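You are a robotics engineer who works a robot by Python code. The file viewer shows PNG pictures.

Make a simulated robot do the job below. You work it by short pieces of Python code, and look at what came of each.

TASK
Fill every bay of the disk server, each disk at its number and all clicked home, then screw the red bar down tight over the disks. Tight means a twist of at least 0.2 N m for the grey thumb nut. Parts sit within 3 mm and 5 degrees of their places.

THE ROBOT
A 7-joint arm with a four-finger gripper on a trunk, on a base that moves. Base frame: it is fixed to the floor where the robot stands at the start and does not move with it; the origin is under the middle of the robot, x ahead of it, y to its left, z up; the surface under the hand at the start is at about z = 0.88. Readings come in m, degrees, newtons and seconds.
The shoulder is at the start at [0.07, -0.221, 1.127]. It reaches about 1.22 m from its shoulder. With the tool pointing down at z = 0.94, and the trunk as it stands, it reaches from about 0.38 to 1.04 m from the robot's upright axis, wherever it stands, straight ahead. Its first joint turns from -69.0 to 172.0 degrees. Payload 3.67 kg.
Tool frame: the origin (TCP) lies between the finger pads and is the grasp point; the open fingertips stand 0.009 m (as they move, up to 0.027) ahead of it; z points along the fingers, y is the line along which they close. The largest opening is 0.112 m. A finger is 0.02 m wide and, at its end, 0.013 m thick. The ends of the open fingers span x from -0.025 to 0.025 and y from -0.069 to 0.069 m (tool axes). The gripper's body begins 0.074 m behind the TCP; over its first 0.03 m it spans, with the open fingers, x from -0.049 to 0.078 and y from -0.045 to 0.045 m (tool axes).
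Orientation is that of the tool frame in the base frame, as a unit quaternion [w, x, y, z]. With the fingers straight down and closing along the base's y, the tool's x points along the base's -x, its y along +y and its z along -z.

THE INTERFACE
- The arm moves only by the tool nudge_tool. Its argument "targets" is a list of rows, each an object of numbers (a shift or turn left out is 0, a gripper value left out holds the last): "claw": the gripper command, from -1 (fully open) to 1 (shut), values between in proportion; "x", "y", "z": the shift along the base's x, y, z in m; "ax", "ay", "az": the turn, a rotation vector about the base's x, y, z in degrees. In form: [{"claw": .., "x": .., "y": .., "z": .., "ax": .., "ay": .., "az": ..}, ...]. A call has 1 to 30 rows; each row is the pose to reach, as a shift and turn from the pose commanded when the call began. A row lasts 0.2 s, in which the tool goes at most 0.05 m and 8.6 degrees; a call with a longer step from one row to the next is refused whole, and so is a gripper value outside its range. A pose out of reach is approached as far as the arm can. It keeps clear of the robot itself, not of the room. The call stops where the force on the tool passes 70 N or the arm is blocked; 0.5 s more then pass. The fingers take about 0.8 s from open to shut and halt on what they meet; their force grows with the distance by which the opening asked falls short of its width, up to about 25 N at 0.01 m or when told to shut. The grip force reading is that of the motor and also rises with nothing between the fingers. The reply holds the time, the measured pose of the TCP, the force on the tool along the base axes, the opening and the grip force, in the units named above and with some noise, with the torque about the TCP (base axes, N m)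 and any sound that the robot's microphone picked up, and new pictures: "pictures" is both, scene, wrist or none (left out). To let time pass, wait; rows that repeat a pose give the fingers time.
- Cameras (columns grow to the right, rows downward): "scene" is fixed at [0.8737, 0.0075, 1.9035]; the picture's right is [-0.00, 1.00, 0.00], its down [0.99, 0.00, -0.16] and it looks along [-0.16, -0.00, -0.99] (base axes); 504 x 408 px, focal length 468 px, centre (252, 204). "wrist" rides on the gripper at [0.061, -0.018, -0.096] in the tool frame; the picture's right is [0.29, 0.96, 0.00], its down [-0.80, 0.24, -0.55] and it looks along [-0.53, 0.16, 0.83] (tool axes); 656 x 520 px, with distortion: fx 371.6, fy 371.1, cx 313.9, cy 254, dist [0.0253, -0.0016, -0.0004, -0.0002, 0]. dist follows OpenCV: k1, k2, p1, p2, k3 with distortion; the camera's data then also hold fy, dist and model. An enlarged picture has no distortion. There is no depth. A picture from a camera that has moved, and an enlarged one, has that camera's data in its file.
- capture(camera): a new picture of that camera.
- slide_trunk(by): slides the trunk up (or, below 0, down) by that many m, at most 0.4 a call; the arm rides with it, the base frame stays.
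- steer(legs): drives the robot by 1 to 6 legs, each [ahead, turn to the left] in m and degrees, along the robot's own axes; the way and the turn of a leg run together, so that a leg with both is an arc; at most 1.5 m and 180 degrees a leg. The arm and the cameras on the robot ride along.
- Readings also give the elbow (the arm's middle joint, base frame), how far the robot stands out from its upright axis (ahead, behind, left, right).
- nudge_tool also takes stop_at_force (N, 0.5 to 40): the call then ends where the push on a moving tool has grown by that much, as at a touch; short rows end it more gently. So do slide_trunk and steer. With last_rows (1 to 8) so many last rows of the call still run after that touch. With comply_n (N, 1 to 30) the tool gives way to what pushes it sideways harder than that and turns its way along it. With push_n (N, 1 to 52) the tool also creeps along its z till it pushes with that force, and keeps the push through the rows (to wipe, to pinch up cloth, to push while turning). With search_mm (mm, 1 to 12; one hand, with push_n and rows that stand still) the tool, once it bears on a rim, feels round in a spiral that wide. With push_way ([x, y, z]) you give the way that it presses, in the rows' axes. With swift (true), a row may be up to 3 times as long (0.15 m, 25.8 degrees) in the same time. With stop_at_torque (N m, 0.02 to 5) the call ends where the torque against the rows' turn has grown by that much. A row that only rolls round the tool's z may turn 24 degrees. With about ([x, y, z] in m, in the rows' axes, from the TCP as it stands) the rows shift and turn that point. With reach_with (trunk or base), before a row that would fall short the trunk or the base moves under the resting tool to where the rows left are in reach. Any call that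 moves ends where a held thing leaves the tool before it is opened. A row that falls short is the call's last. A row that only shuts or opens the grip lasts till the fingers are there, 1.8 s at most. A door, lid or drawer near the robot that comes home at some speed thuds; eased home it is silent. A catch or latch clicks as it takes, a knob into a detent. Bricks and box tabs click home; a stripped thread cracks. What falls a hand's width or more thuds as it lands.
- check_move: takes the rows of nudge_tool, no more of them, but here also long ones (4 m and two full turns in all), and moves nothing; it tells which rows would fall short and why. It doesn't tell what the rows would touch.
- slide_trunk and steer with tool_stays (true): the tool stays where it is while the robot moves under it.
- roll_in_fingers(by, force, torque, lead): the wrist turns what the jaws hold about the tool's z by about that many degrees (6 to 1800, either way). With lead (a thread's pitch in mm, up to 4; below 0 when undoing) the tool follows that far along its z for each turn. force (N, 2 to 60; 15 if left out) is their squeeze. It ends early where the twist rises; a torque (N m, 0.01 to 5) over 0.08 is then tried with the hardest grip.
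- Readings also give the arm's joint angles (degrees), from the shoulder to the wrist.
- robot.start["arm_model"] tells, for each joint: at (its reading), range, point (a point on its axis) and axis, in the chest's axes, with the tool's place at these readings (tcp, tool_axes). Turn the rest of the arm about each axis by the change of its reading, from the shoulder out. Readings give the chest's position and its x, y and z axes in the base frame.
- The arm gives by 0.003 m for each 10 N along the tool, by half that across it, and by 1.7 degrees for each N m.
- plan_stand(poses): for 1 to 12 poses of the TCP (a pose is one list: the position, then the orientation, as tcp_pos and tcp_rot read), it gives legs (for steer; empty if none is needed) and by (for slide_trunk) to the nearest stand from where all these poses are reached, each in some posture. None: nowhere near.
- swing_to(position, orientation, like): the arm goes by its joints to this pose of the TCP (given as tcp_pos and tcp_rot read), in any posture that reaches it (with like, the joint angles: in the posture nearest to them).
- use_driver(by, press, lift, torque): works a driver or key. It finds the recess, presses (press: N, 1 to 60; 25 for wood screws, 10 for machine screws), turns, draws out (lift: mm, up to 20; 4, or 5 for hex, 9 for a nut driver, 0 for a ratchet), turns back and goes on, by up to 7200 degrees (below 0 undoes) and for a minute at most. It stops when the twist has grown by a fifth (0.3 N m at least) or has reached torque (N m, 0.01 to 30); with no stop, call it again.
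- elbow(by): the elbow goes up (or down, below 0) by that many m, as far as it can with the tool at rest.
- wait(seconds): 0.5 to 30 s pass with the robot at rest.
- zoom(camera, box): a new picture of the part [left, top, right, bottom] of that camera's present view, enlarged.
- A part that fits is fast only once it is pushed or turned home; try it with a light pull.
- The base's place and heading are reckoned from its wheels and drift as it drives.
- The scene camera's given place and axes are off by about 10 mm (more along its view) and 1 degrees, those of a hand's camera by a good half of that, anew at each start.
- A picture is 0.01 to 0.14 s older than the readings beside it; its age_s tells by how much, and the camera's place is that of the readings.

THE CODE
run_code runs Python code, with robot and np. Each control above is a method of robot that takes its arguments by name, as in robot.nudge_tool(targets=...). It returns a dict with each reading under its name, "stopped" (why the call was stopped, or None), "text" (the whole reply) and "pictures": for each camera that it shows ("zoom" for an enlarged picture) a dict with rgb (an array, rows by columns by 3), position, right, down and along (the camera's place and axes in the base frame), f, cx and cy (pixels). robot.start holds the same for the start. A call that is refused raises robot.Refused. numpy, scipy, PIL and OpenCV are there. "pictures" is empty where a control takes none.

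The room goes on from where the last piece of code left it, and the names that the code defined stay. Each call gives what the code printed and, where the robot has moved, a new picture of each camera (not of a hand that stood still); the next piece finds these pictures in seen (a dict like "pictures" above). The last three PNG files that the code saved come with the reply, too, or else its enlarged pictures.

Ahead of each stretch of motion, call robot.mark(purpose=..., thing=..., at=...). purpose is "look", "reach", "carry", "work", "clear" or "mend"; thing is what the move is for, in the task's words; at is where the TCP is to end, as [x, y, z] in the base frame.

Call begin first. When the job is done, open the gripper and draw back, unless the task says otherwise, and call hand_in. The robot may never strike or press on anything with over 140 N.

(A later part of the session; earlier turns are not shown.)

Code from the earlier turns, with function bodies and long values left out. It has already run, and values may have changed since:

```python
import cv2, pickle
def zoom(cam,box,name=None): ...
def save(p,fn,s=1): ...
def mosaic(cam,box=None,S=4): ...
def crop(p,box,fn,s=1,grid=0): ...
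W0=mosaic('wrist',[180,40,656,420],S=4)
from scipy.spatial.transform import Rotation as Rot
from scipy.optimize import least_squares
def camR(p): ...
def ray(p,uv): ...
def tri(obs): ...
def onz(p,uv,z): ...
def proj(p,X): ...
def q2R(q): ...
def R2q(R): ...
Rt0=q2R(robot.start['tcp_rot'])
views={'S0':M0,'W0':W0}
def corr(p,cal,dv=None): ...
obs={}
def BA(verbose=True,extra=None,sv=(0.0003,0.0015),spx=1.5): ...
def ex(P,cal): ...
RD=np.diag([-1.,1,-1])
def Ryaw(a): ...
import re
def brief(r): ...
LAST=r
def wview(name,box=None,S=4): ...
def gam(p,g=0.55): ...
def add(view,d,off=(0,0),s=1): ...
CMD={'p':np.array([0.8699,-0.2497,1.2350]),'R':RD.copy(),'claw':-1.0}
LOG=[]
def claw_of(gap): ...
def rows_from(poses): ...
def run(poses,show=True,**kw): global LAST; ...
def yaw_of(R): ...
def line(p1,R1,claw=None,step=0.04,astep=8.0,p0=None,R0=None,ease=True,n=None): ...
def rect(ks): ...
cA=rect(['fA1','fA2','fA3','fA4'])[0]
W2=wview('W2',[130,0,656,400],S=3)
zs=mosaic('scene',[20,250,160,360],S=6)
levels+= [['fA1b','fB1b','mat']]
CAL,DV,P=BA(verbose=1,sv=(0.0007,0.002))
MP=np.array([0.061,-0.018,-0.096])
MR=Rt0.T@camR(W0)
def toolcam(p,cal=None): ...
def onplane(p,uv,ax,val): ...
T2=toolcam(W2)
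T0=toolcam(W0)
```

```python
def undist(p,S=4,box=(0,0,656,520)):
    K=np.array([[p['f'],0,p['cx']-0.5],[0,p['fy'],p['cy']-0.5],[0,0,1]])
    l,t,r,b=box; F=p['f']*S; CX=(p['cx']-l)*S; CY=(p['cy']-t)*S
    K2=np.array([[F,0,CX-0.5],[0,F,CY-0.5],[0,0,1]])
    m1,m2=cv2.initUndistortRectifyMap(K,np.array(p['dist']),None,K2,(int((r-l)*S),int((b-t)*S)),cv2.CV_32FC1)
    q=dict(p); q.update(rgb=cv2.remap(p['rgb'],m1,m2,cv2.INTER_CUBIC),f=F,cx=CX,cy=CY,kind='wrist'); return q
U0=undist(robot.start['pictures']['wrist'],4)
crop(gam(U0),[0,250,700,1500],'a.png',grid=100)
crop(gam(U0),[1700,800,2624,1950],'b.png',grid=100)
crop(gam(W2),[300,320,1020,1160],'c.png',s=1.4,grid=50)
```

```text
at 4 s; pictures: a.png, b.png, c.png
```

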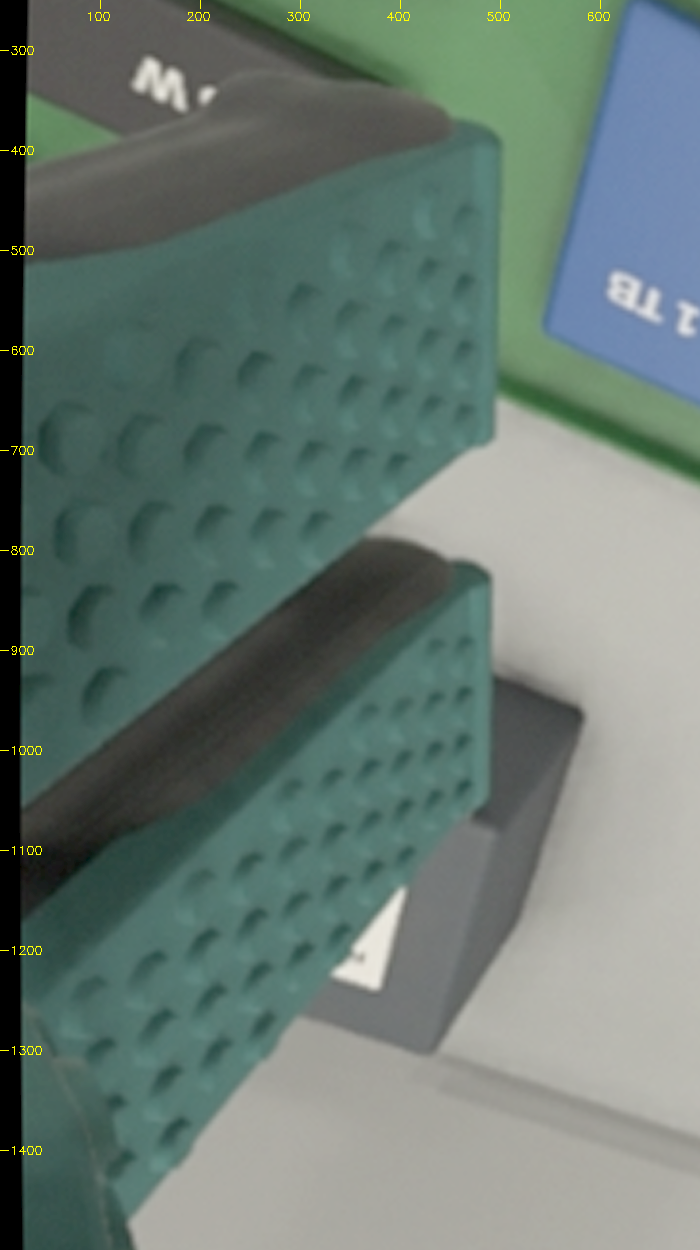

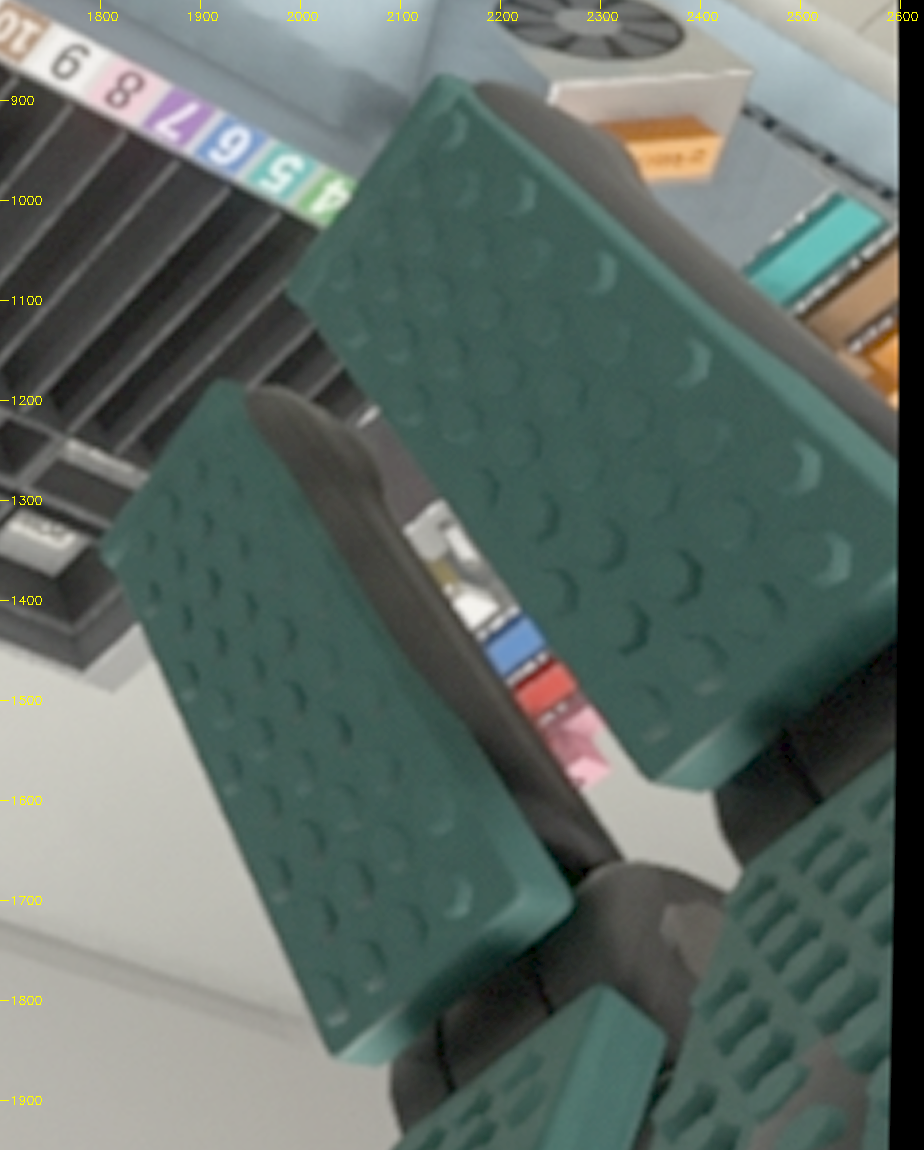

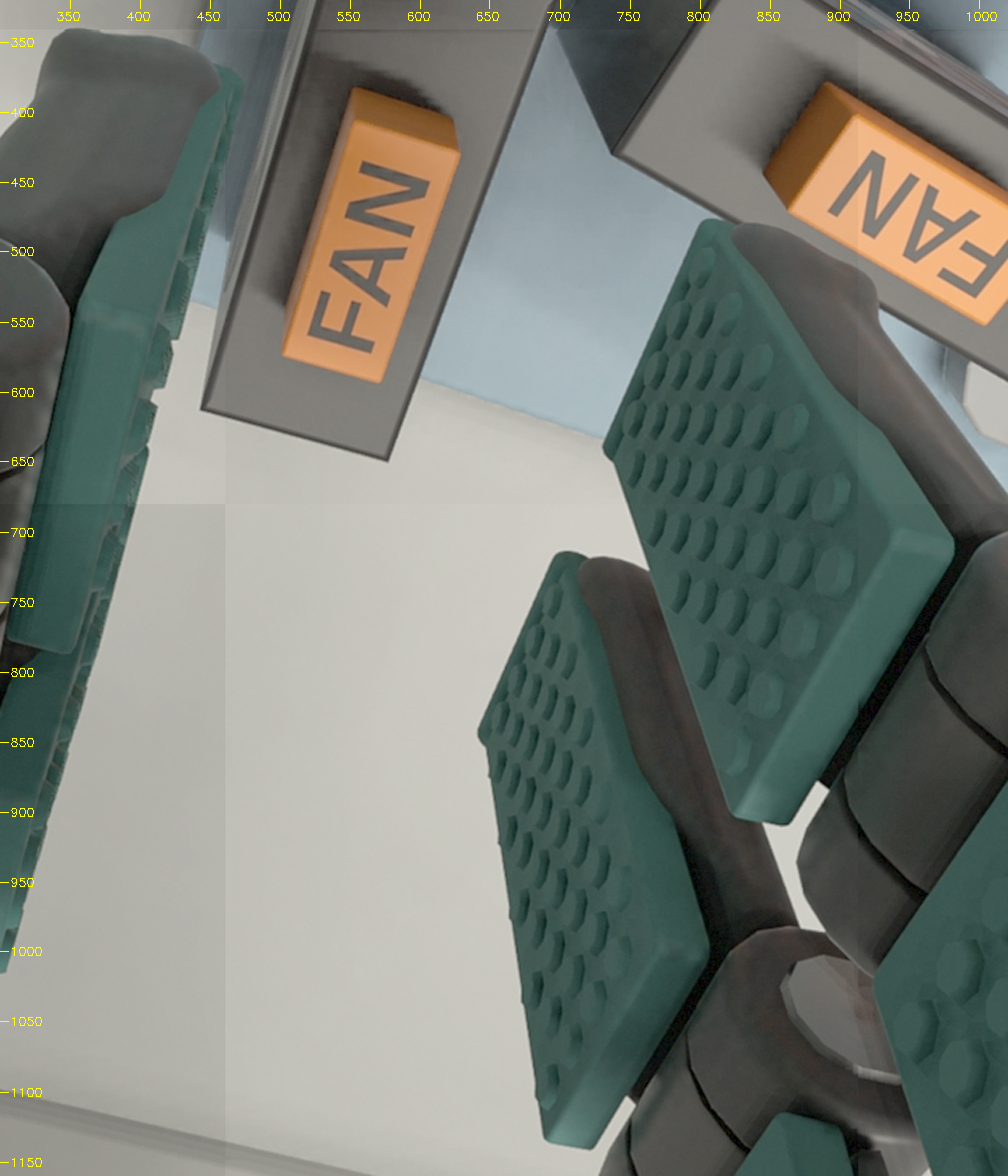

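```python
U0['kind']='wrist'
FOBS=[(U0,0.112,'o',[(-1,0,(500,385)),(-1,1,(494,690)),(-1,2,(490,820)),(-1,3,(488,1057)),(1,0,(2137,872)),(1,1,(1985,1093)),(1,2,(1916,1178)),(1,3,(1798,1350))]),
      (W2,0.0345,'m',[(1,i,(300+a/1.4,320+b/1.4)) for i,(a,b) in enumerate([(700,218),(603,452),(555,551),(478,737)])]+[(-1,0,(300+243/1.4,320+78/1.4))])]
def fres(x,pr=True):
    cal=CAL.copy(); cal[6:12]=x[:6]; ao,ai,dl,z0,z2=x[6:]
    r=[]
    for p,g,t,L in FOBS:
        T=toolcam(p,cal)
        for s,i,uv in L:
            r+=list((proj(T,np.array([[ao,ai,-ai,-ao][i],s*(g/2+dl),z0 if t=='o' else z2]))-uv)/2.5)
    if pr: r+=list((x[3:6]-CAL[9:12])/0.003)+[(z0-0.0088)/0.0005,dl/0.002]
    return np.array(r)
s=least_squares(fres,np.r_[CAL[6:12],0.025,0.005,0,0.009,0.026],x_scale=0.001)
sd=np.sqrt(np.diag(np.linalg.inv(s.jac.T@s.jac)))
print('campos',(MP+MR@s.x[:3])*1000,'rot',np.degrees(s.x[3:6]),'ao ai dl z0 z2',s.x[6:]*1000); print('sd',sd*1000); print(np.round(fres(s.x)*2.5,1))
```

```text
campos [ 54.8449 -18.5871 -84.8093] rot [-0.1451  0.0427 -0.0494] ao ai dl z0 z2 [25.0721  4.8841  0.0888  8.8    26.4163]
sd [0.3521 0.4128 0.6101 2.6321 2.5819 1.1289 0.1349 0.0945 0.2073 0.5    0.626 ]
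[-0.2 -1.7 -0.3  5.1  1.1  2.8 -1.4 -7.   1.4  0.1 -2.7 -2.5  0.7  4.3 -0.7 -0.7  2.8 -0.5 -1.8  0.4  1.1  1.1 -1.4 -0.8  1.3 -1.3  1.4 -0.3  3.9
 -0.   0.1]
at 4 s; pictures: none, as the robot has not moved
```

```python
obs['fAh2'].pop('W1'); levels.pop(); levels.append(['fA1b','fB1b'])
def ex(P,cal):
    x=np.r_[cal[6:12],0.02505,0.0049,0.0,0.0088,0.0264]
    return fres(x,pr=False)
CAL[6:9]=s.x[:3]
import inspect
def BA(verbose=1,extra=ex,sv=(0.0007,0.002),spx=1.5):
    names=[k for k in obs if len([v for v in obs[k] if v in views])>=2]
    wv=[v for v in views if views[v]['kind']=='wrist']
    X0=np.array([tri([(corr(views[v],CAL,DV.get(v)),uv) for v,uv in obs[k].items() if v in views])[0] for k in names])
    x0=np.r_[CAL,np.concatenate([DV.get(v,np.zeros(6)) for v in wv]),X0.ravel()]
    idx={k:i for i,k in enumerate(names)}
    vo={v:([idx[k] for k in names if v in obs[k]],np.array([obs[k][v] for k in names if v in obs[k]],float)) for v in views}
    def unpack(x): return x[:12],{v:x[12+6*i:18+6*i] for i,v in enumerate(wv)},x[12+6*len(wv):].reshape(-1,3)
    def res(x):
        cal,dv,X=unpack(x); r=[]
        for v,p in views.items():
            ii,uv=vo[v]
            if len(ii): r.append(((proj(corr(p,cal,dv.get(v)),X[ii])-uv)/spx).ravel())
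        r.append(cal/np.r_[.01,.01,.025,.015,.015,.015,.006,.006,.012,.008,.008,.008])
        for v in wv: r.append(dv[v]/np.r_[[sv[0]*(3 if v=='W0' else 1)]*3,[sv[1]]*3])
        for L in levels:
            z=np.array([X[idx[k],2] for k in L if k in idx])
            if len(z)>1: r.append((z-z.mean())/0.0003)
        if extra: r.append(extra({k:X[i] for k,i in idx.items()},cal))
        return np.concatenate(r)
    s=least_squares(res,x0,loss='soft_l1',f_scale=2.0,x_scale=0.001,max_nfev=25)
    cal,dv,X=unpack(s.x); P={k:X[i] for k,i in idx.items()}
    if verbose:
        print('cost',round(s.cost,1),'scene',cal[:3]*1000,np.degrees(cal[3:6]),'wrist',(MP+MR@cal[6:9])*1000,np.degrees(cal[9:]))
        for v in wv: print(v,np.round(dv[v][:3]*1000,2),np.round(np.degrees(dv[v][3:]),2))
        for k in names:
            e={v:np.round(proj(corr(views[v],cal,dv.get(v)),P[k])-uv,1).tolist() for v,uv in obs[k].items() if v in views}
            m=max(np.abs(x).max() for x in e.values())
            if m>4.5: print('  off',k,{v:x for v,x in e.items() if np.abs(x).max()>3})
    return cal,dv,P
CAL,DV,P=BA()
for k in ['mat','fA1b','fAh3','pA1','FM1','d5','studL','postL1','barhL','nutB']: print(k,P[k])
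print(rect(['fA1','fA2','fA3','fA4'])); print(rect(['fB1','fB2','fB3','fB4'])); print(rect(['FM1','FM2','FM3','FM4']))
```

```text
cost 66.2 scene [ -6.4806   0.6181 -24.7958] [-0.4052 -0.4859  0.2078] wrist [ 54.7643 -18.2394 -84.7681] [-0.0847 -0.089  -0.0499]
W0 [0.32 1.35 1.14] [ 0.04 -0.06 -0.01]
W1 [ 0.12 -0.22 -0.06] [-0.07  0.03 -0.08]
W2 [-0.17  0.11 -0.08] [ 0.02 -0.02  0.12]
mat [ 0.9584 -0.3365  0.888 ]
fA1b [ 0.8892 -0.3123  0.8933]
fAh3 [ 0.9355 -0.3006  0.9632]
pA1 [ 0.7437 -0.2301  0.9562]
FM1 [ 0.9113 -0.0546  0.9243]
d5 [ 0.9099 -0.0202  0.9403]
studL [ 0.8383 -0.1223  1.0016]
postL1 [ 0.8233 -0.128   0.9833]
barhL [ 0.7088 -0.2549  0.8975]
nutB [ 0.9453 -0.1923  0.9048]
(array([ 0.9207, -0.3045,  0.9505]), np.float64(0.02460660574487332), np.float64(0.05963176577732552), np.float64(82.04233857767474), np.float64(-8.203350820404552))
(array([ 0.9075, -0.2454,  0.9504]), np.float64(0.059761140937662834), np.float64(0.0246338500999819), np.float64(70.47696849953977), np.float64(-19.584872918988484))
(array([ 0.9334, -0.025 ,  0.9243]), np.float64(0.06698838520566792), np.float64(0.03172937572230639), np.float64(78.69405241109959), np.float64(-11.636984331172645))
at 4 s; pictures: none, as the robot has not moved
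```

```python
TIP=0.027
def grip(c=1.0,show=True): return run([(CMD['p'],CMD['R'],c)],show=show)
cA=rect(['fA1','fA2','fA3','fA4'])[0]
g=np.array([cA[0]-0.0007,cA[1]+0.0012,cA[2]+0.002+TIP+0.0012])
robot.mark(purpose='reach',thing='fan',at=g.tolist())
R=Ryaw(-8.0)
r=run(line(g,R,claw_of(0.032),step=0.02)+[(g,R,1.0)])
```

```text
t 5.9 pos [ 0.9195 -0.3042  0.9804] q [-0.002  0.071  0.997  0.003] F [0.9, 1.2, 1.0] M [0.04, -0.02, 0.02] gap 0.0121 gf 25.0 stop None
    joints allow a turn about the tool's z of: [110.0, -220.0]
    meas-cmd mm [-0.5266 -0.897  -0.2951] deg [ 0.3591  0.2047 -0.1467]
at 6 s; pictures: scene, wrist
```

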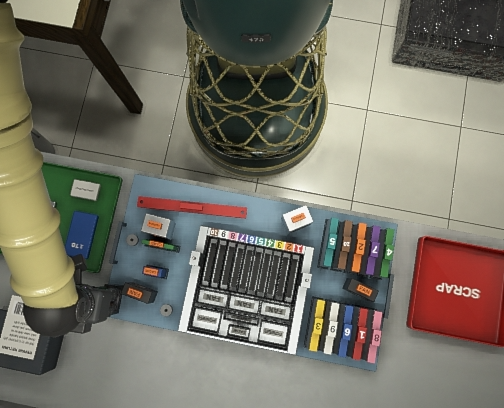

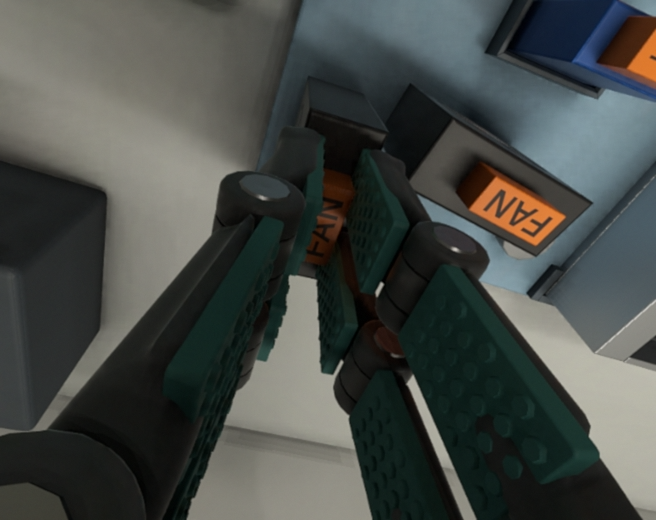

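```python
W3=wview('W3',[230,0,656,330],S=3)
crop(gam(W3,0.7),[100,150,700,900],'a.png',s=1.5,grid=50); crop(W3,[400,0,1278,800],'b.png',grid=100)
```

```text
W3 (990, 1278, 3) mount [ 0.0601 -0.0162 -0.0948]
at 6 s; pictures: a.png, b.png
```

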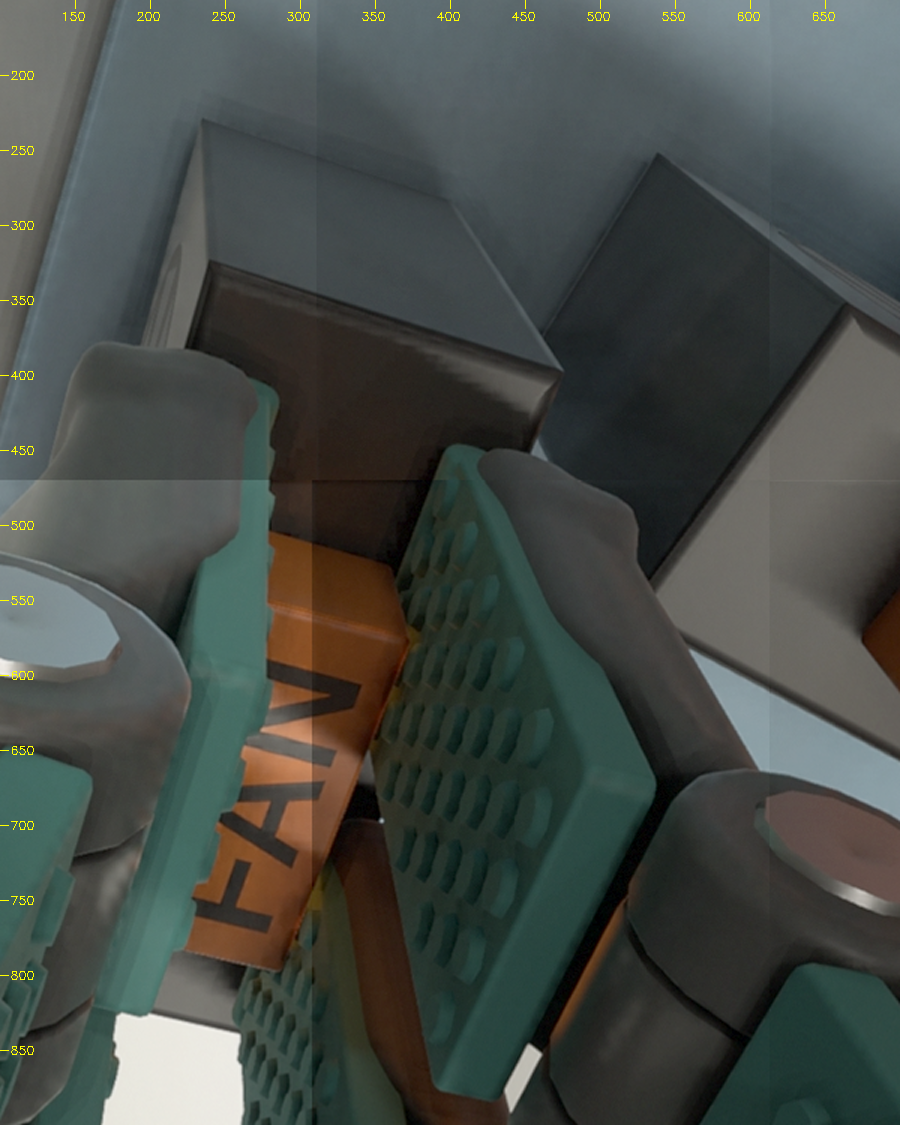

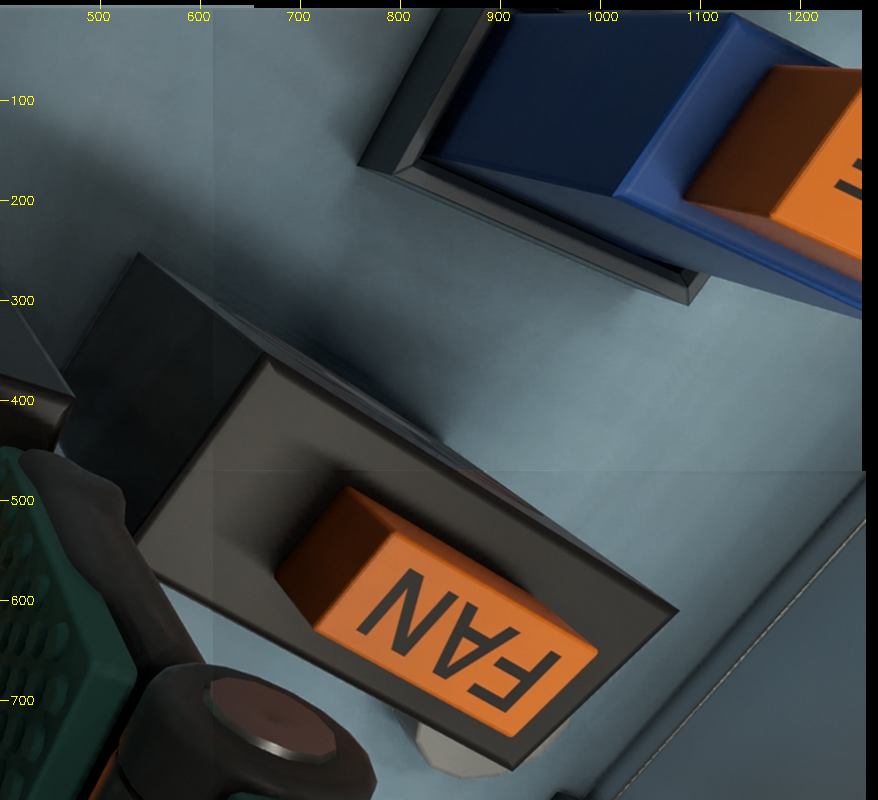

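```python
add('W3',dict(fB1=(264,352),fB2=(680,611),fB3=(513,771),fB1b=(138,253),fBh2=(598,651),fBh3=(513,738),fBh4=(314,629),ca1=(731,12),ca4=(614,195),cah4=(774,217)),(400,0))
CAL,DV,P=BA()
print(rect(['fB1','fB2','fB3','fB4']),P['fB1b'],P['fBh3'])
def cview(n): return corr(views[n],CAL,DV.get(n))
def tool_pose_of(c):
    T=toolcam(c); R=camR(c)@camR(T).T; return c['position']-R@T['position'],R
print(tool_pose_of(cview('W3')))
T3=toolcam(W3)
def face(T,top,bot,w):
    """near face of a held box: corners left,right at top and bottom -> tool frame, from its known width"""
    out=[]
    for a,b in (top,bot):
        f=lambda z: np.linalg.norm(onplane(T,a,2,z[0])-onplane(T,b,2,z[0]))-w
        z=least_squares(f,[0.05]).x[0]; A,B=onplane(T,a,2,z),onplane(T,b,2,z)
        out.append(((A+B)/2*1000,np.degrees(np.arctan2((B-A)[0],(B-A)[1]))))
    return out
sc=lambda u,v:(100+u/1.5,150+v/1.5)
print(face(T3,(sc(211,260),sc(564,370)),(sc(202,118),sc(451,199)),0.0248))
print(P['fA1'],P['fA2'],(tool_pose_of(cview('W3'))[1].T@((P['fA1']+P['fA2'])/2-tool_pose_of(cview('W3'))[0]))*1000)
# server frame
dd=np.array([P['d%d'%i] for i in range(11)]); vdir=np.linalg.svd(dd-dd.mean(0))[2][0]; vdir*=np.sign(vdir[1]); SY=np.degrees(np.arctan2(vdir[1],vdir[0])); print('v angle',SY)
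EV=np.array([np.cos(np.radians(SY)),np.sin(np.radians(SY)),0]); EU=np.array([EV[1],-EV[0],0]); O=P['d5']*[1,1,0]
def suv(X): return np.array([(X-O)@EU,(X-O)@EV,X[2]])*1000
S0=cview('S0')
for b in ['FL','FM','FR','PL','PR','CD','CA']:
    A=np.array([suv(onz(S0,obs[b+str(i)]['S0'],P['FM1'][2])) for i in (1,2,3,4)]); print(b,A.mean(0),np.ptp(A,axis=0))
for k in ['d0','d10','sv1','sv2','sv3','studL','postL1','postL3']: print(k,suv(P[k]))
```

```text
cost 71.1 scene [ -6.9072   0.8931 -24.7794] [-0.3798 -0.4462  0.2101] wrist [ 54.7154 -18.3185 -84.7725] [-0.071  -0.0502 -0.0404]
W0 [0.36 1.56 1.18] [ 0.04 -0.06 -0.03]
W1 [ 0.06 -0.06 -0.11] [-0.06  0.04 -0.11]
W2 [-0.35  0.42 -0.07] [ 0.02 -0.02  0.1 ]
W3 [ 0.23 -0.5   0.04] [-0.    0.    0.06]
(array([ 0.9073, -0.2451,  0.9504]), np.float64(0.05981930700554786), np.float64(0.024727639812657742), np.float64(70.40673595455019), np.float64(-19.488495625110986)) [ 0.8857 -0.269   0.8933] [ 0.9177 -0.2335  0.9632]
(array([ 0.9213, -0.3033,  0.9795]), array([[-0.9895,  0.1447,  0.0002],
       [ 0.1447,  0.9895,  0.0059],
       [ 0.0007,  0.0059, -1.    ]]))
[(array([30.8328,  0.0744, 29.642 ]), np.float64(0.27677949546968345)), (array([30.768 , -1.3304, 86.6247]), np.float64(0.27210963172934316))]
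[ 0.8893 -0.312   0.9505] [ 0.8927 -0.2878  0.9506] [30.4739 -1.1924 28.9766]
v angle 78.8545331651843
FL [ 23.7668 -68.3487 924.5111] [31.8887 67.3364  0.    ]
FM [ 23.8046  -0.1492 924.5111] [32.1495 67.2064  0.    ]
FR [ 23.9501  68.0302 924.5111] [31.7682 66.8839  0.    ]
PL [ 70.0254 -72.4243 924.5111] [45.0207 61.1957  0.    ]
PR [ 70.1682  72.2561 924.5111] [45.0095 60.8208  0.    ]
CD [ 54.0044  -0.1059 924.5111] [14.7424 74.7626  0.    ]
CA [ 81.2596   0.0564 924.5111] [23.1389 46.6226  0.    ]
d0 [   0.0298 -100.3492  940.5978]
d10 [  0.1884 100.6069 940.5341]
sv1 [-120.0101 -121.8865  940.4087]
sv2 [  99.4997 -122.0999  940.3799]
sv3 [  99.1173 -104.5011  940.4521]
studL [ -50.4565 -113.9494 1001.7762]
postL1 [ -64.083  -122.395   983.4723]
postL3 [ -36.72   -104.5822  983.3376]
at 6 s; pictures: none, as the robot has not moved
```

```python
def wuv(u,v,z): return O+EU*u/1000+EV*v/1000+np.array([0,0,z])
def smooth_poly(pts,rad=0.04):
    pts=[np.asarray(p,float) for p in pts]; out=[pts[0]]
    for i in range(1,len(pts)-1):
        a,b,c=pts[i-1],pts[i],pts[i+1]; la,lc=np.linalg.norm(b-a),np.linalg.norm(c-b)
        rr=rad[i-1] if hasattr(rad,'__len__') else rad
        ra=min(rr,la*(1 if i==1 else .5)); rc=min(rr,lc*(1 if i==len(pts)-2 else .5))
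        A=b+(a-b)/max(la,1e-9)*ra; C=b+(c-b)/max(lc,1e-9)*rc
        for t in np.linspace(0,1,15): out.append((1-t)**2*A+2*t*(1-t)*b+t*t*C)
    out.append(pts[-1]); out=np.array(out)
    dense=[out[0]]
    for a,b in zip(out[:-1],out[1:]):
        n=int(np.ceil(np.linalg.norm(b-a)/0.001))
        for k in range(1,n+1): dense.append(a+(b-a)*k/n)
    return np.array(dense)
def flow(pts,R1,claw=None,rad=0.04,turn=(0.03,0.02),dyaw=None,step=0.045,astep=8.3,first=0.012,last=0.012,claw_after=0.0,claw0=None):
    """rows along a rounded path from the commanded pose; the turn runs from turn[0] m after the start to turn[1] m before the end"""
    D=smooth_poly([CMD['p']]+list(pts),rad); s=np.r_[0,np.cumsum(np.linalg.norm(np.diff(D,axis=0),axis=1))]; L=s[-1]
    R0=CMD['R']
    if dyaw is None: dyaw=(yaw_of(R1)-yaw_of(R0)+180)%360-180
    Rz=lambda a: Rot.from_euler('z',a,degrees=True).as_matrix()
    rest=Rot.from_matrix(R1@(Rz(dyaw)@R0).T).as_rotvec()
    a,b=turn[0],max(L-turn[1],turn[0]+1e-3)
    w=np.clip((s-a)/(b-a),0,1)
    tot=np.hypot(dyaw,np.degrees(np.linalg.norm(rest)))
    vmax=np.minimum(step,np.minimum(np.sqrt(first**2+2*0.012*s),np.sqrt(last**2+2*0.012*(L-s))))
    dt=np.maximum(np.diff(s)/vmax[1:],np.diff(w)*tot/astep); T=np.r_[0,np.cumsum(dt)]
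    n=int(np.ceil(T[-1])); out=[]
    for i in range(1,n+1):
        si=np.interp(T[-1]*i/n,T,s); p=np.array([np.interp(si,s,D[:,k]) for k in range(3)]); wi=np.interp(si,s,w) if i<n else 1.0
        out.append((p,Rot.from_rotvec(rest*wi).as_matrix()@Rz(dyaw*wi)@R0,claw if si>=claw_after else claw0))
    return out
def chk(poses):
    t=robot.check_move(targets=rows_from(poses))['text']; print(len(poses),'rows:',t[:300]); return t.startswith('every row')
BAY=dict(FL=(23.85,-68.2),FM=(23.85,-0.1),FR=(23.85,68.05),PL=(70.1,-72.4),PR=(70.1,72.25),CD=(54.0,-0.1),CA=(81.2,0.0))
R=Ryaw(SY)
tgt=wuv(*BAY['FL'],1.036)-R@np.array([0.0009,0,0])
ps=flow([CMD['p']*[1,1,0]+[0,0,1.085],tgt*[1,1,0]+[0,0,1.085],tgt],R,rad=[0.04,0.04],turn=(0.07,0.02))
if chk(ps):
    robot.mark(purpose='carry',thing='fan',at=wuv(*BAY['FL'],0.985).tolist()); r=run(ps)
```

```text
15 rows: every row is in reach
t 9.4 pos [ 0.9196 -0.0908  1.0343] q [ 0.001 -0.633  0.774  0.004] F [0.2, 0.2, -0.5] M [0.0, -0.04, 0.0] gap 0.0121 gf 25.1 stop None
    joints allow a turn about the tool's z of: [110.0, -150.0]
    meas-cmd mm [-0.5057 -0.1684 -1.7   ] deg [ 0.4269  0.2026 -0.2999]
at 9 s; pictures: scene, wrist
```

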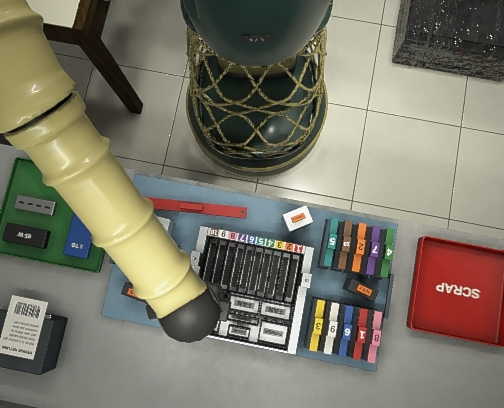

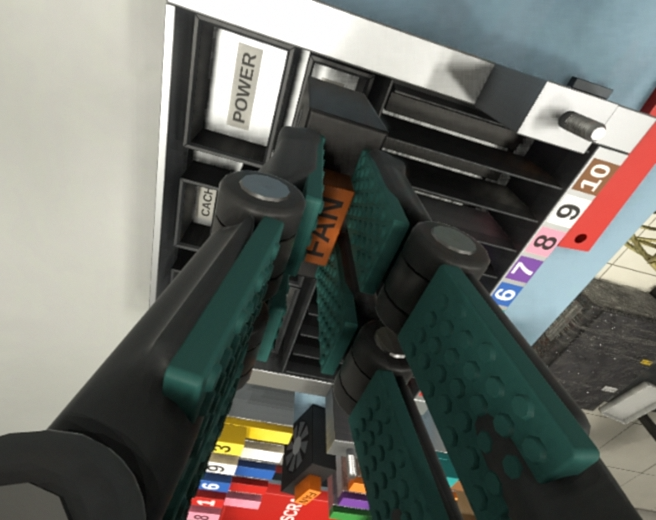

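```python
W4=wview('W4',[140,0,656,520],S=3)
def overlay(c,polys,col=(255,0,255),g=0.6):
    a=gam(c,g)['rgb'].copy()
    for pl in polys:
        pl=np.array(pl)
        if ((pl-c['position'])@c['along']<0.01).any(): continue
        uv=proj(c,pl)-0.5
        cv2.polylines(a,[np.round(uv*8).astype(np.int32)],True,col,1,cv2.LINE_AA,3)
    q=dict(c); q['rgb']=a; return q
SIZE=dict(FL=(31.8,67),FM=(31.8,67),FR=(31.8,67),PL=(45,61),PR=(45,61),CD=(14.7,74.7),CA=(23,46.6))
def bayrims(): return [[wuv(BAY[b][0]+i*SIZE[b][0]/2,BAY[b][1]+j*SIZE[b][1]/2,P['FM1'][2]) for i,j in((-1,-1),(-1,1),(1,1),(1,-1))] for b in BAY]+[[wuv(0,20.05*i,P['d5'][2]),wuv(-101,20.05*i,P['d5'][2])] for i in range(-5,6)]
crop(overlay(cview('W4'),bayrims()),[0,0,1000,800],'a.png',grid=100); crop(gam(W4,0.7),[700,100,1548,1000],'b.png',grid=100); crop(W4,[100,1100,800,1560],'c.png',s=1.5,grid=100)
```

```text
W4 (1560, 1548, 3) mount [ 0.0599 -0.0178 -0.098 ]
at 9 s; pictures: a.png, b.png, c.png
```

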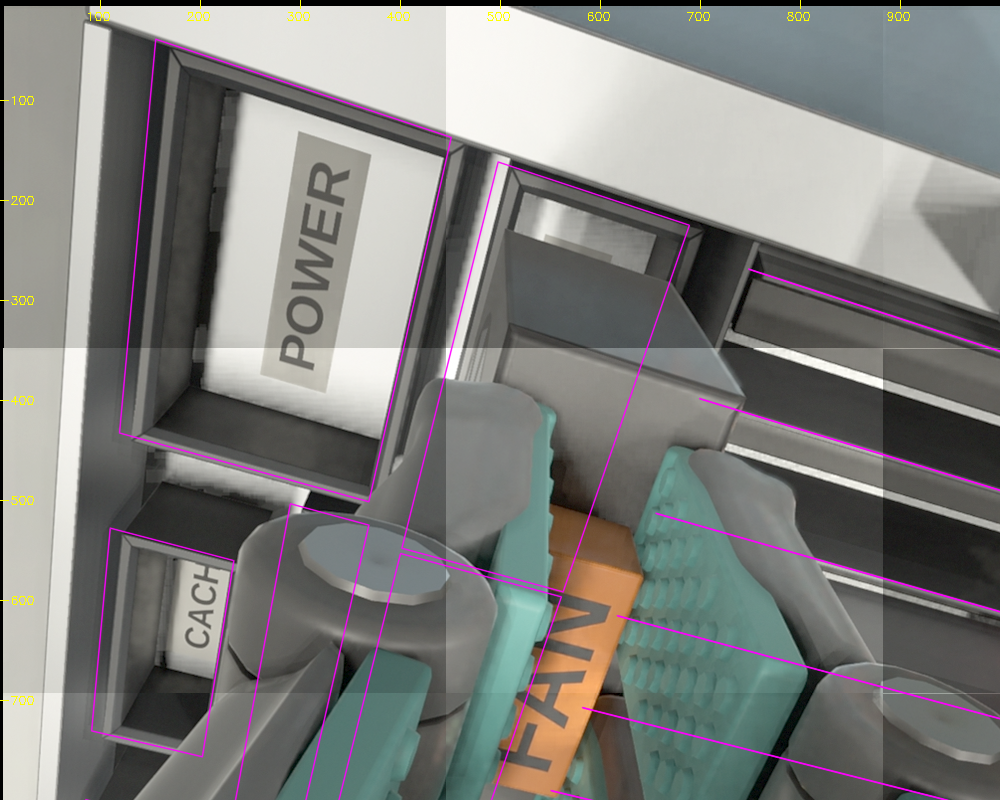

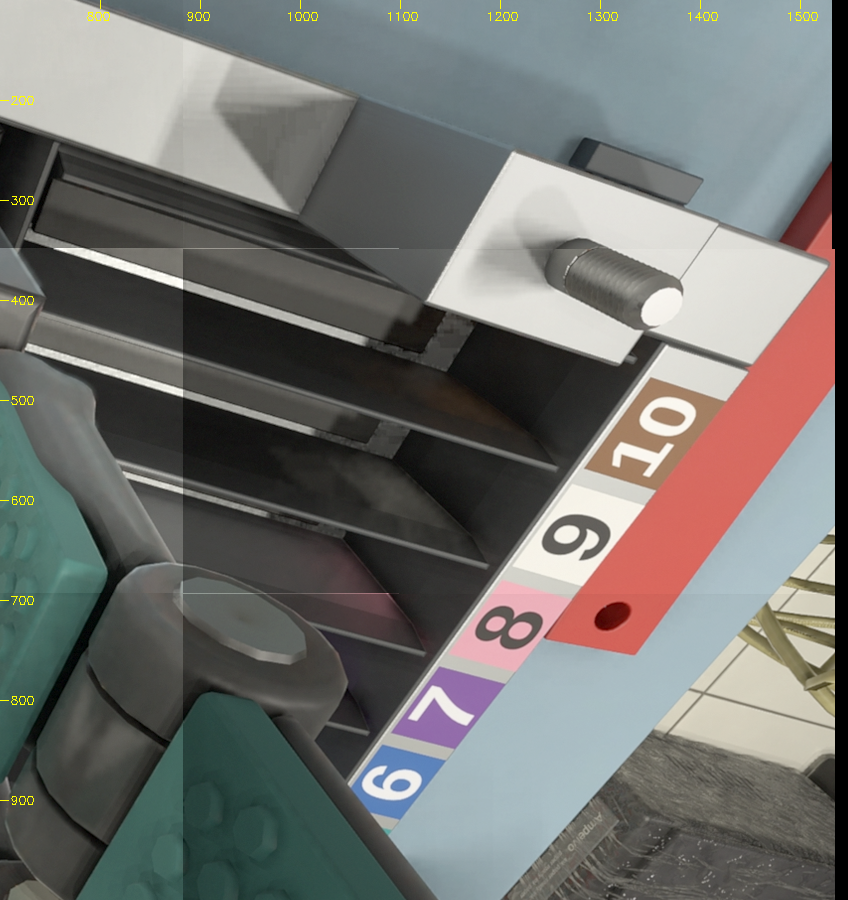

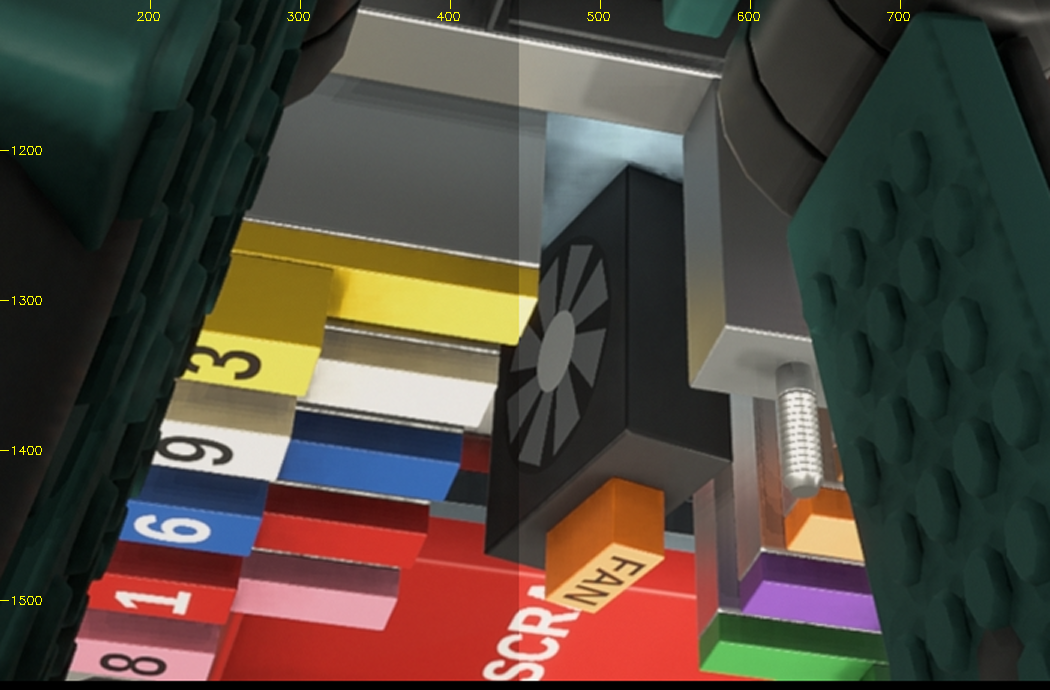

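```python
add('W4',dict(PL4=(173,47),PL1=(466,146),PL3=(133,437),FL4=(513,168),FL1=(703,231),CA4=(123,535),CA3=(104,735)))
add('W4',dict(postL4=(513,151),postL1=(719,224),postL2=(618,364),postL3=(426,302),studL=(661,306),sv1=(829,263),barhR=(612,616),bc3=(635,655),e0=(636,359),e1=(557,468),e2=(487,566),e3=(425,653),e4=(368,732)),(700,100))
add('W1',dict(e0=(620,160),e1=(686,206),e2=(752,252),e3=(815,297),e4=(877,341)),(600,0))
add('W4',dict(fC4=(627,432),fC1=(733,461),fC3=(485,554),postR1=(725,326),k3a=(538,297),k3b=(519,345)),(100,1100),1.5)
add('S0',dict(fC4=(477,723),fC1=(509,650),fC2=(670,724),fC3=(642,791),postR1=(216,615),k3a=(302,778),k3b=(346,786)),(1100,0))
levels+=[['fC4','fC1','fC3','fB1'],['e0','e1','e2','e3','e4','d0'],['postR1','postL1'],['k3a','k3b'],['FL1','FL4','FL2','PL1','PL4','PL2','CA1','CD1']]
CAL,DV,P=BA(sv=(0.001,0.002))
for k in ['k3a','k3b','fC1','fC4','postR1','e0','e4','d0','d4']: print(k,P[k],suv(P[k]))
for v in ['W2','W3','W4']:
    p,R=tool_pose_of(cview(v)); print(v,p,'tcp read',views[v]['tcp'][0],np.degrees(Rot.from_matrix(R@Ryaw(yaw_of(R)).T).as_rotvec()),yaw_of(R))
print(CMD)
```

```text
cost 196.4 scene [ -7.1673   0.1037 -24.1617] [-0.3946 -0.442   0.164 ] wrist [ 54.8104 -18.3435 -84.7259] [-0.123  -0.0514 -0.0693]
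W0 [0.01 1.68 1.15] [ 0.03 -0.04 -0.01]
W1 [-0.42  0.12 -0.1 ] [-0.06  0.06 -0.09]
W2 [-0.8   0.75  0.19] [ 0.02 -0.01  0.11]
W3 [-0.16 -0.18  0.39] [0.01 0.01 0.07]
W4 [ 1.73 -0.81 -0.66] [ 0.06 -0.04  0.  ]
  off fC4 {'W4': [-3.2, -1.9], 'S0': [0.7, -5.2]}
  off postR1 {'W4': [2.6, 3.2], 'S0': [-1.6, 80.3]}
k3a [0.9201 0.1252 0.9613] [-17.9118 144.4548 961.2766]
k3b [0.9226 0.1401 0.9614] [-18.3296 159.555  961.3766]
fC1 [0.8772 0.1983 0.9512] [-74.1088 207.8573 951.1942]
fC4 [0.9003 0.1869 0.9515] [-49.2231 201.2018 951.4953]
postR1 [0.8922 0.0942 0.9829] [-39.2423 108.6069 982.8739]
e0 [ 0.7909 -0.0995  0.9409] [-101.239  -100.9662  940.9167]
e4 [ 0.8062 -0.0207  0.9408] [-101.4554  -20.6885  940.8053]
d0 [ 0.8898 -0.1184  0.9409] [  -0.5066 -100.3653  940.8966]
d4 [ 0.9054 -0.0397  0.9409] [ -0.4573 -20.2218 940.9417]
W2 [ 0.9157 -0.3044  1.044 ] tcp read [ 0.9162 -0.3035  1.0432] [ 0.111  -0.0508 -0.    ] -7.836066352196813
W3 [ 0.9209 -0.303   0.9799] tcp read [ 0.9195 -0.3042  0.9804] [ 0.3485 -0.0036  0.0001] -8.313453499377683
W4 [ 0.9218 -0.0905  1.0356] tcp read [ 0.9196 -0.0908  1.0343] [ 0.5037  0.0125 -0.0005] 78.40810132599383
{'p': array([ 0.9201, -0.0906,  1.036 ]), 'R': array([[-0.1933, -0.9811,  0.    ],
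       [-0.9811,  0.1933,  0.    ],
       [ 0.    ,  0.    , -1.    ]]), 'claw': 1.0}
at 9 s; pictures: none, as the robot has not moved
```

```python
del obs['postR1']; levels=[[k.replace('postR1','postR4') for k in L] for L in levels]
add('W4',dict(postR4=(725,326),postR3=(690,386)),(100,1100),1.5); add('S0',dict(postR4=(1303,698),postR3=(1353,707)))
add('W4',dict(l4=(300,131),l1=(371,155),l2=(326,392),l3=(261,374))); add('S0',dict(l4=(188,604),l1=(205,514),l2=(502,573),l3=(484,664)),(600,660),2.5)
levels+=[['l1','l2','l3','l4'],['postR3','postR4']]
CAL,DV,P=BA(sv=(0.001,0.002))
dd=np.array([P['d%d'%i] for i in range(11)]); vdir=np.linalg.svd(dd-dd.mean(0))[2][0]; vdir*=np.sign(vdir[1]); SY=np.degrees(np.arctan2(vdir[1],vdir[0]))
print('v angle',SY,'u angle',[np.degrees(np.arctan2(*(P[b]-P[a])[[1,0]]))+90 for a,b in(('sv1','sv2'),('e0','d0'),('e4','d4'))])
SY=(SY+np.degrees(np.arctan2(*(P['sv2']-P['sv1'])[[1,0]]))+90)/2
EV=np.array([np.cos(np.radians(SY)),np.sin(np.radians(SY)),0]); EU=np.array([EV[1],-EV[0],0]); O=dd.mean(0)*[1,1,0]
S0=cview('S0'); ZR=P['FM1'][2]
for b in BAY:
    A=np.array([suv(onz(S0,obs[b+str(i)]['S0'],ZR)) for i in (1,2,3,4)]); BAY[b]=tuple(A.mean(0)[:2]); print(b,A.mean(0))
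for k in ['l1','l3','FL1','FL4','PL1','PL4','postR3','postR4','postL3','postL4','studL','e0','e4','d0','d10']: print(k,suv(P[k]))
p4,R4=tool_pose_of(cview('W4'))
print('fan bottom',suv(p4+R4@np.array([0.0009,-0.00133,0.0866])),'top',suv(p4+R4@np.array([0.0009,0.00007,0.0296])),'yaw',yaw_of(R4),SY)
```

```text
cost 86.9 scene [ -6.9893   0.2993 -23.9621] [-0.378  -0.458   0.1631] wrist [ 54.7062 -18.2764 -84.8034] [-0.0531 -0.0637 -0.0633]
W0 [0.23 1.77 1.36] [ 0.03 -0.04 -0.01]
W1 [-0.25  0.24 -0.04] [-0.07  0.06 -0.08]
W2 [-0.81  0.69  0.16] [ 0.02 -0.01  0.12]
W3 [-0.25 -0.27  0.34] [0.01 0.01 0.07]
W4 [ 1.54 -0.81 -0.67] [ 0.04 -0.03 -0.02]
  off fC4 {'W4': [-3.2, -1.6], 'S0': [0.6, -5.0]}
v angle 78.89782806584071 u angle [np.float64(78.89383380267702), np.float64(79.2072241730338), np.float64(79.13591528725854)]
FL [ 23.633  -68.3207 924.7856]
FM [ 23.6621  -0.1876 924.7856]
FR [ 23.7988  67.9246 924.7856]
PL [ 69.847  -72.3866 924.7856]
PR [ 69.9707  72.152  924.7856]
CD [ 53.8323  -0.1407 924.7856]
CA [ 81.0607   0.0249 924.7856]
l1 [ 63.6081 -94.0213 897.2291]
l3 [ 76.3856 -50.8673 897.2017]
FL1 [   7.9214 -101.7951  924.6285]
FL4 [  39.6011 -101.9274  924.6762]
PL1 [  47.4079 -102.761   924.6717]
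PL4 [  92.1436 -103.0183  924.6633]
postR3 [-36.8719 121.9476 984.3631]
postR4 [-36.8208 104.986  984.2673]
postL3 [ -36.8907 -104.792   984.2306]
postL4 [ -36.6268 -122.2965  984.2092]
studL [ -50.4213 -113.6704 1001.8095]
e0 [-100.8261 -100.79    940.9663]
e4 [-100.9347  -20.5431  940.8173]
d0 [  -0.0708 -100.2424  940.8816]
d10 [  0.0794 100.4485 940.8414]
fan bottom [ 26.9858 -66.8992 949.0168] top [  25.6997  -67.3537 1006.0177] yaw 78.38926207347525 78.89583093425887
at 9 s; pictures: none, as the robot has not moved
```

```python
def align(pt,Rt,bot,top,uv,yaw,inyaw=0.0):
    """commanded pose that puts the held part upright over uv, at its present height; pt,Rt: tool pose as seen"""
    bot=np.array(bot)/1000; top=np.array(top)/1000
    z=(bot-top)/np.linalg.norm(bot-top); x=np.array([np.cos(np.radians(inyaw)),np.sin(np.radians(inyaw)),0]); x-=z*(x@z); x/=np.linalg.norm(x)
    Rp=np.array([x,np.cross(z,x),z]).T
    Rw=Ryaw(yaw)@Rp.T
    zb=(pt+Rt@bot)[2]
    pw=wuv(uv[0],uv[1],zb)-Rw@bot
    print('shift mm',(pw-pt)*1000,'turn',np.degrees(Rot.from_matrix(Rw@Rt.T).as_rotvec()),'bottom z',zb)
    return CMD['p']+pw-pt, Rw@Rt.T@CMD['R'], zb
ZF=0.897
pa,Ra,zb=align(p4,R4,(0.9,-1.2,86.6),(0.9,0.0,29.6),BAY['FL'],SY)
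dz=lambda p,d: np.asarray(p)+[0,0,d]
p1=dz(pa,0.933-zb); p2=dz(pa,ZF-0.004-zb)
ps=line(p1,Ra,None,n=4,ease=False)+line(p2,Ra,None,p0=p1,R0=Ra,step=0.005,ease=False)
robot.mark(purpose='carry',thing='fan',at=dz(pa,ZF-zb).tolist())
r=run(ps,stop_at_force=10); print('home at z',pa[2]+ZF-zb)
```

```text
shift mm [-1.6906 -0.4059 -0.0007] turn [-0.2449  1.1584  0.512 ] bottom z 0.9490170592841907
t 12.4 pos [ 0.9173 -0.0914  0.9909] q [-0.004 -0.636  0.772  0.004] F [-0.7, 1.0, -4.7] M [-0.01, -0.01, 0.02] gap 0.0121 gf 24.9 stop stopped in row 12: the force on the tool changed by as much as was asked; the commanded pose now lies on the row's line, as far along as the tool got
    joints allow a turn about the tool's z of: [110.0, -150.0] | stopped in row 12: the force on the tool changed by as much as was asked; the commanded pose now lies on the row's line, as far along as the tool got
    meas-cmd mm [0. 0. 0.] deg [0. 0. 0.]
home at z 0.9839822522057837
at 12 s; pictures: scene, wrist
```

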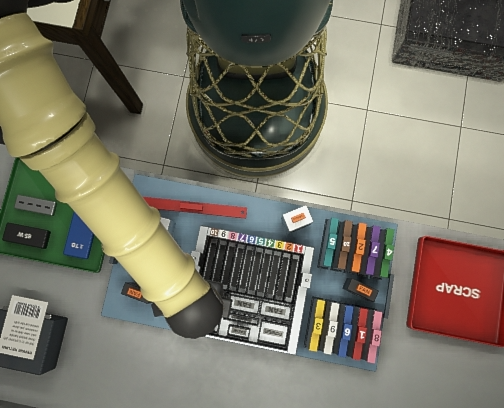

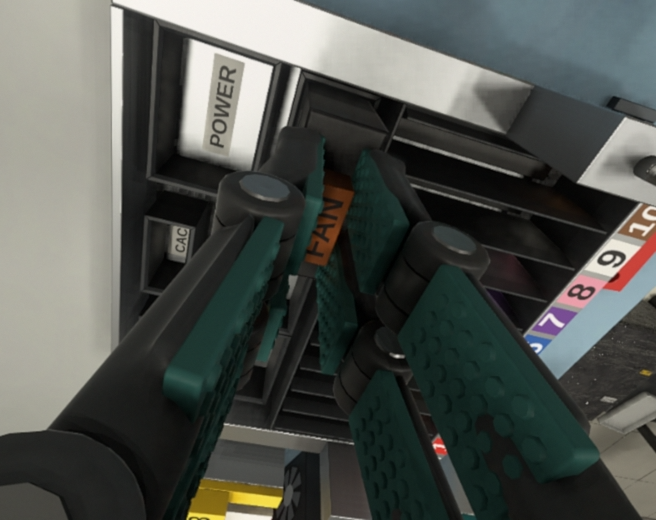

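```python
def run(poses,show=True,**kw):
    global LAST
    rows=rows_from(poses); p0=CMD['p'].copy()
    r=robot.nudge_tool(targets=rows,**kw); LAST=r
    cs=[c for _,_,c in poses if c is not None]
    m=re.search(r'in row (\d+)',r['stopped'] or '')
    if any(k in kw for k in('push_n','comply_n','search_mm')):
        CMD['p']=np.array(r['tcp_pos']); CMD['R']=q2R(r['tcp_rot'])
    elif r['stopped'] is None:
        CMD['p']=np.array(poses[-1][0],float); CMD['R']=poses[-1][1].copy()
    elif m and 'row\'s line' in r['stopped']:
        i=int(m.group(1))-1; a=p0 if i==0 else poses[i-1][0]; b=poses[i][0]; d=(b-a)/max(np.linalg.norm(b-a),1e-9)
        CMD['p']=a+d*((np.array(r['tcp_pos'])+[0,0,0.0008]-a)@d); CMD['R']=poses[i][1].copy(); cs=[c for _,_,c in poses[:i+1] if c is not None]
    else:
        CMD['p']=np.array(r['tcp_pos']); CMD['R']=q2R(r['tcp_rot'])
    if cs: CMD['claw']=cs[-1]
    LOG.append((CMD['p'].copy(),CMD['R'].copy(),{k:v for k,v in r.items() if k!='pictures'}))
    if show: brief(r)
    return r
def brief(r):
    R=q2R(r['tcp_rot'])
    ex_=[l for l in r['text'].split('\n') if not re.match(r'(clock|tcp_pos|tcp_rot|force:|moment|finger_gap|gripper_force|joint angles|elbow|trunk travel|robot x|stands out|chest)',l)]
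    s=' | '.join(ex_).replace("joints allow a turn about the tool's z of:",'roll').replace("the force on the tool changed by as much as was asked; the commanded pose now lies on the row's line, as far along as the tool got",'force')
    print('t',r['clock'],np.array(r['tcp_pos']),'yaw %.1f'%yaw_of(R),'F',r['force'],'M',r['moment'],'gap',r['finger_gap'],'gf',r['gripper_force'],'| err',np.round((np.array(r['tcp_pos'])-CMD['p'])*1000,1),np.round(np.degrees(Rot.from_matrix(R@CMD['R'].T).as_rotvec()),1),s)
CMD['p']=np.array([pa[0],pa[1],0.9917]); CMD['R']=Ra.copy()
robot.mark(purpose='work',thing='fan',at=[pa[0],pa[1],0.984])
r=run(line([pa[0],pa[1],0.974],Ra,None,step=0.003,ease=False),stop_at_force=30)
```

```text
t 13.8 [ 0.9194 -0.0912  0.9851] yaw 79.0 F [-1.8, -1.1, 20.0] M [0.11, 0.07, 0.03] gap 0.0121 gf 25.0 | err [ 1.  -0.2 11.1] [ 0.2 -0.3 -0.4] roll [110.0, -150.0] | heard: snap
at 14 s; pictures: scene, wrist
```

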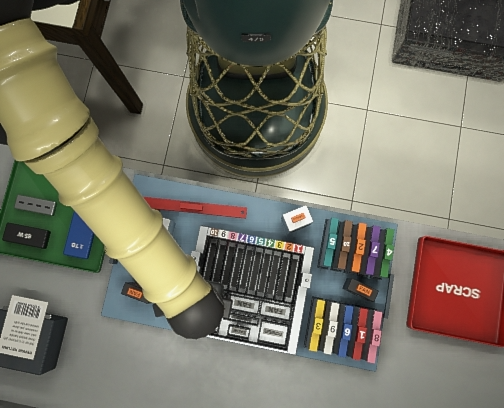

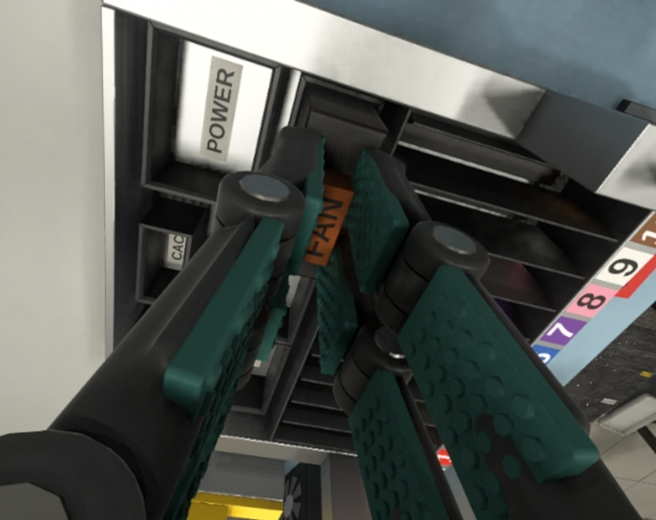

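```python
q=np.array([pa[0],pa[1],0.9875])
r=run(line(q,Ra,None,n=2,ease=False)+[(q,Ra,None)])
```

```text
t 14.5 [ 0.9199 -0.0912  0.9853] yaw 79.0 F [-1.5, 2.3, -10.0] M [0.15, 0.07, -0.02] gap 0.0121 gf 24.9 | err [ 1.5 -0.2 -2.2] [ 0.   0.2 -0.3] roll [110.0, -150.0]
at 15 s; pictures: scene, wrist
```

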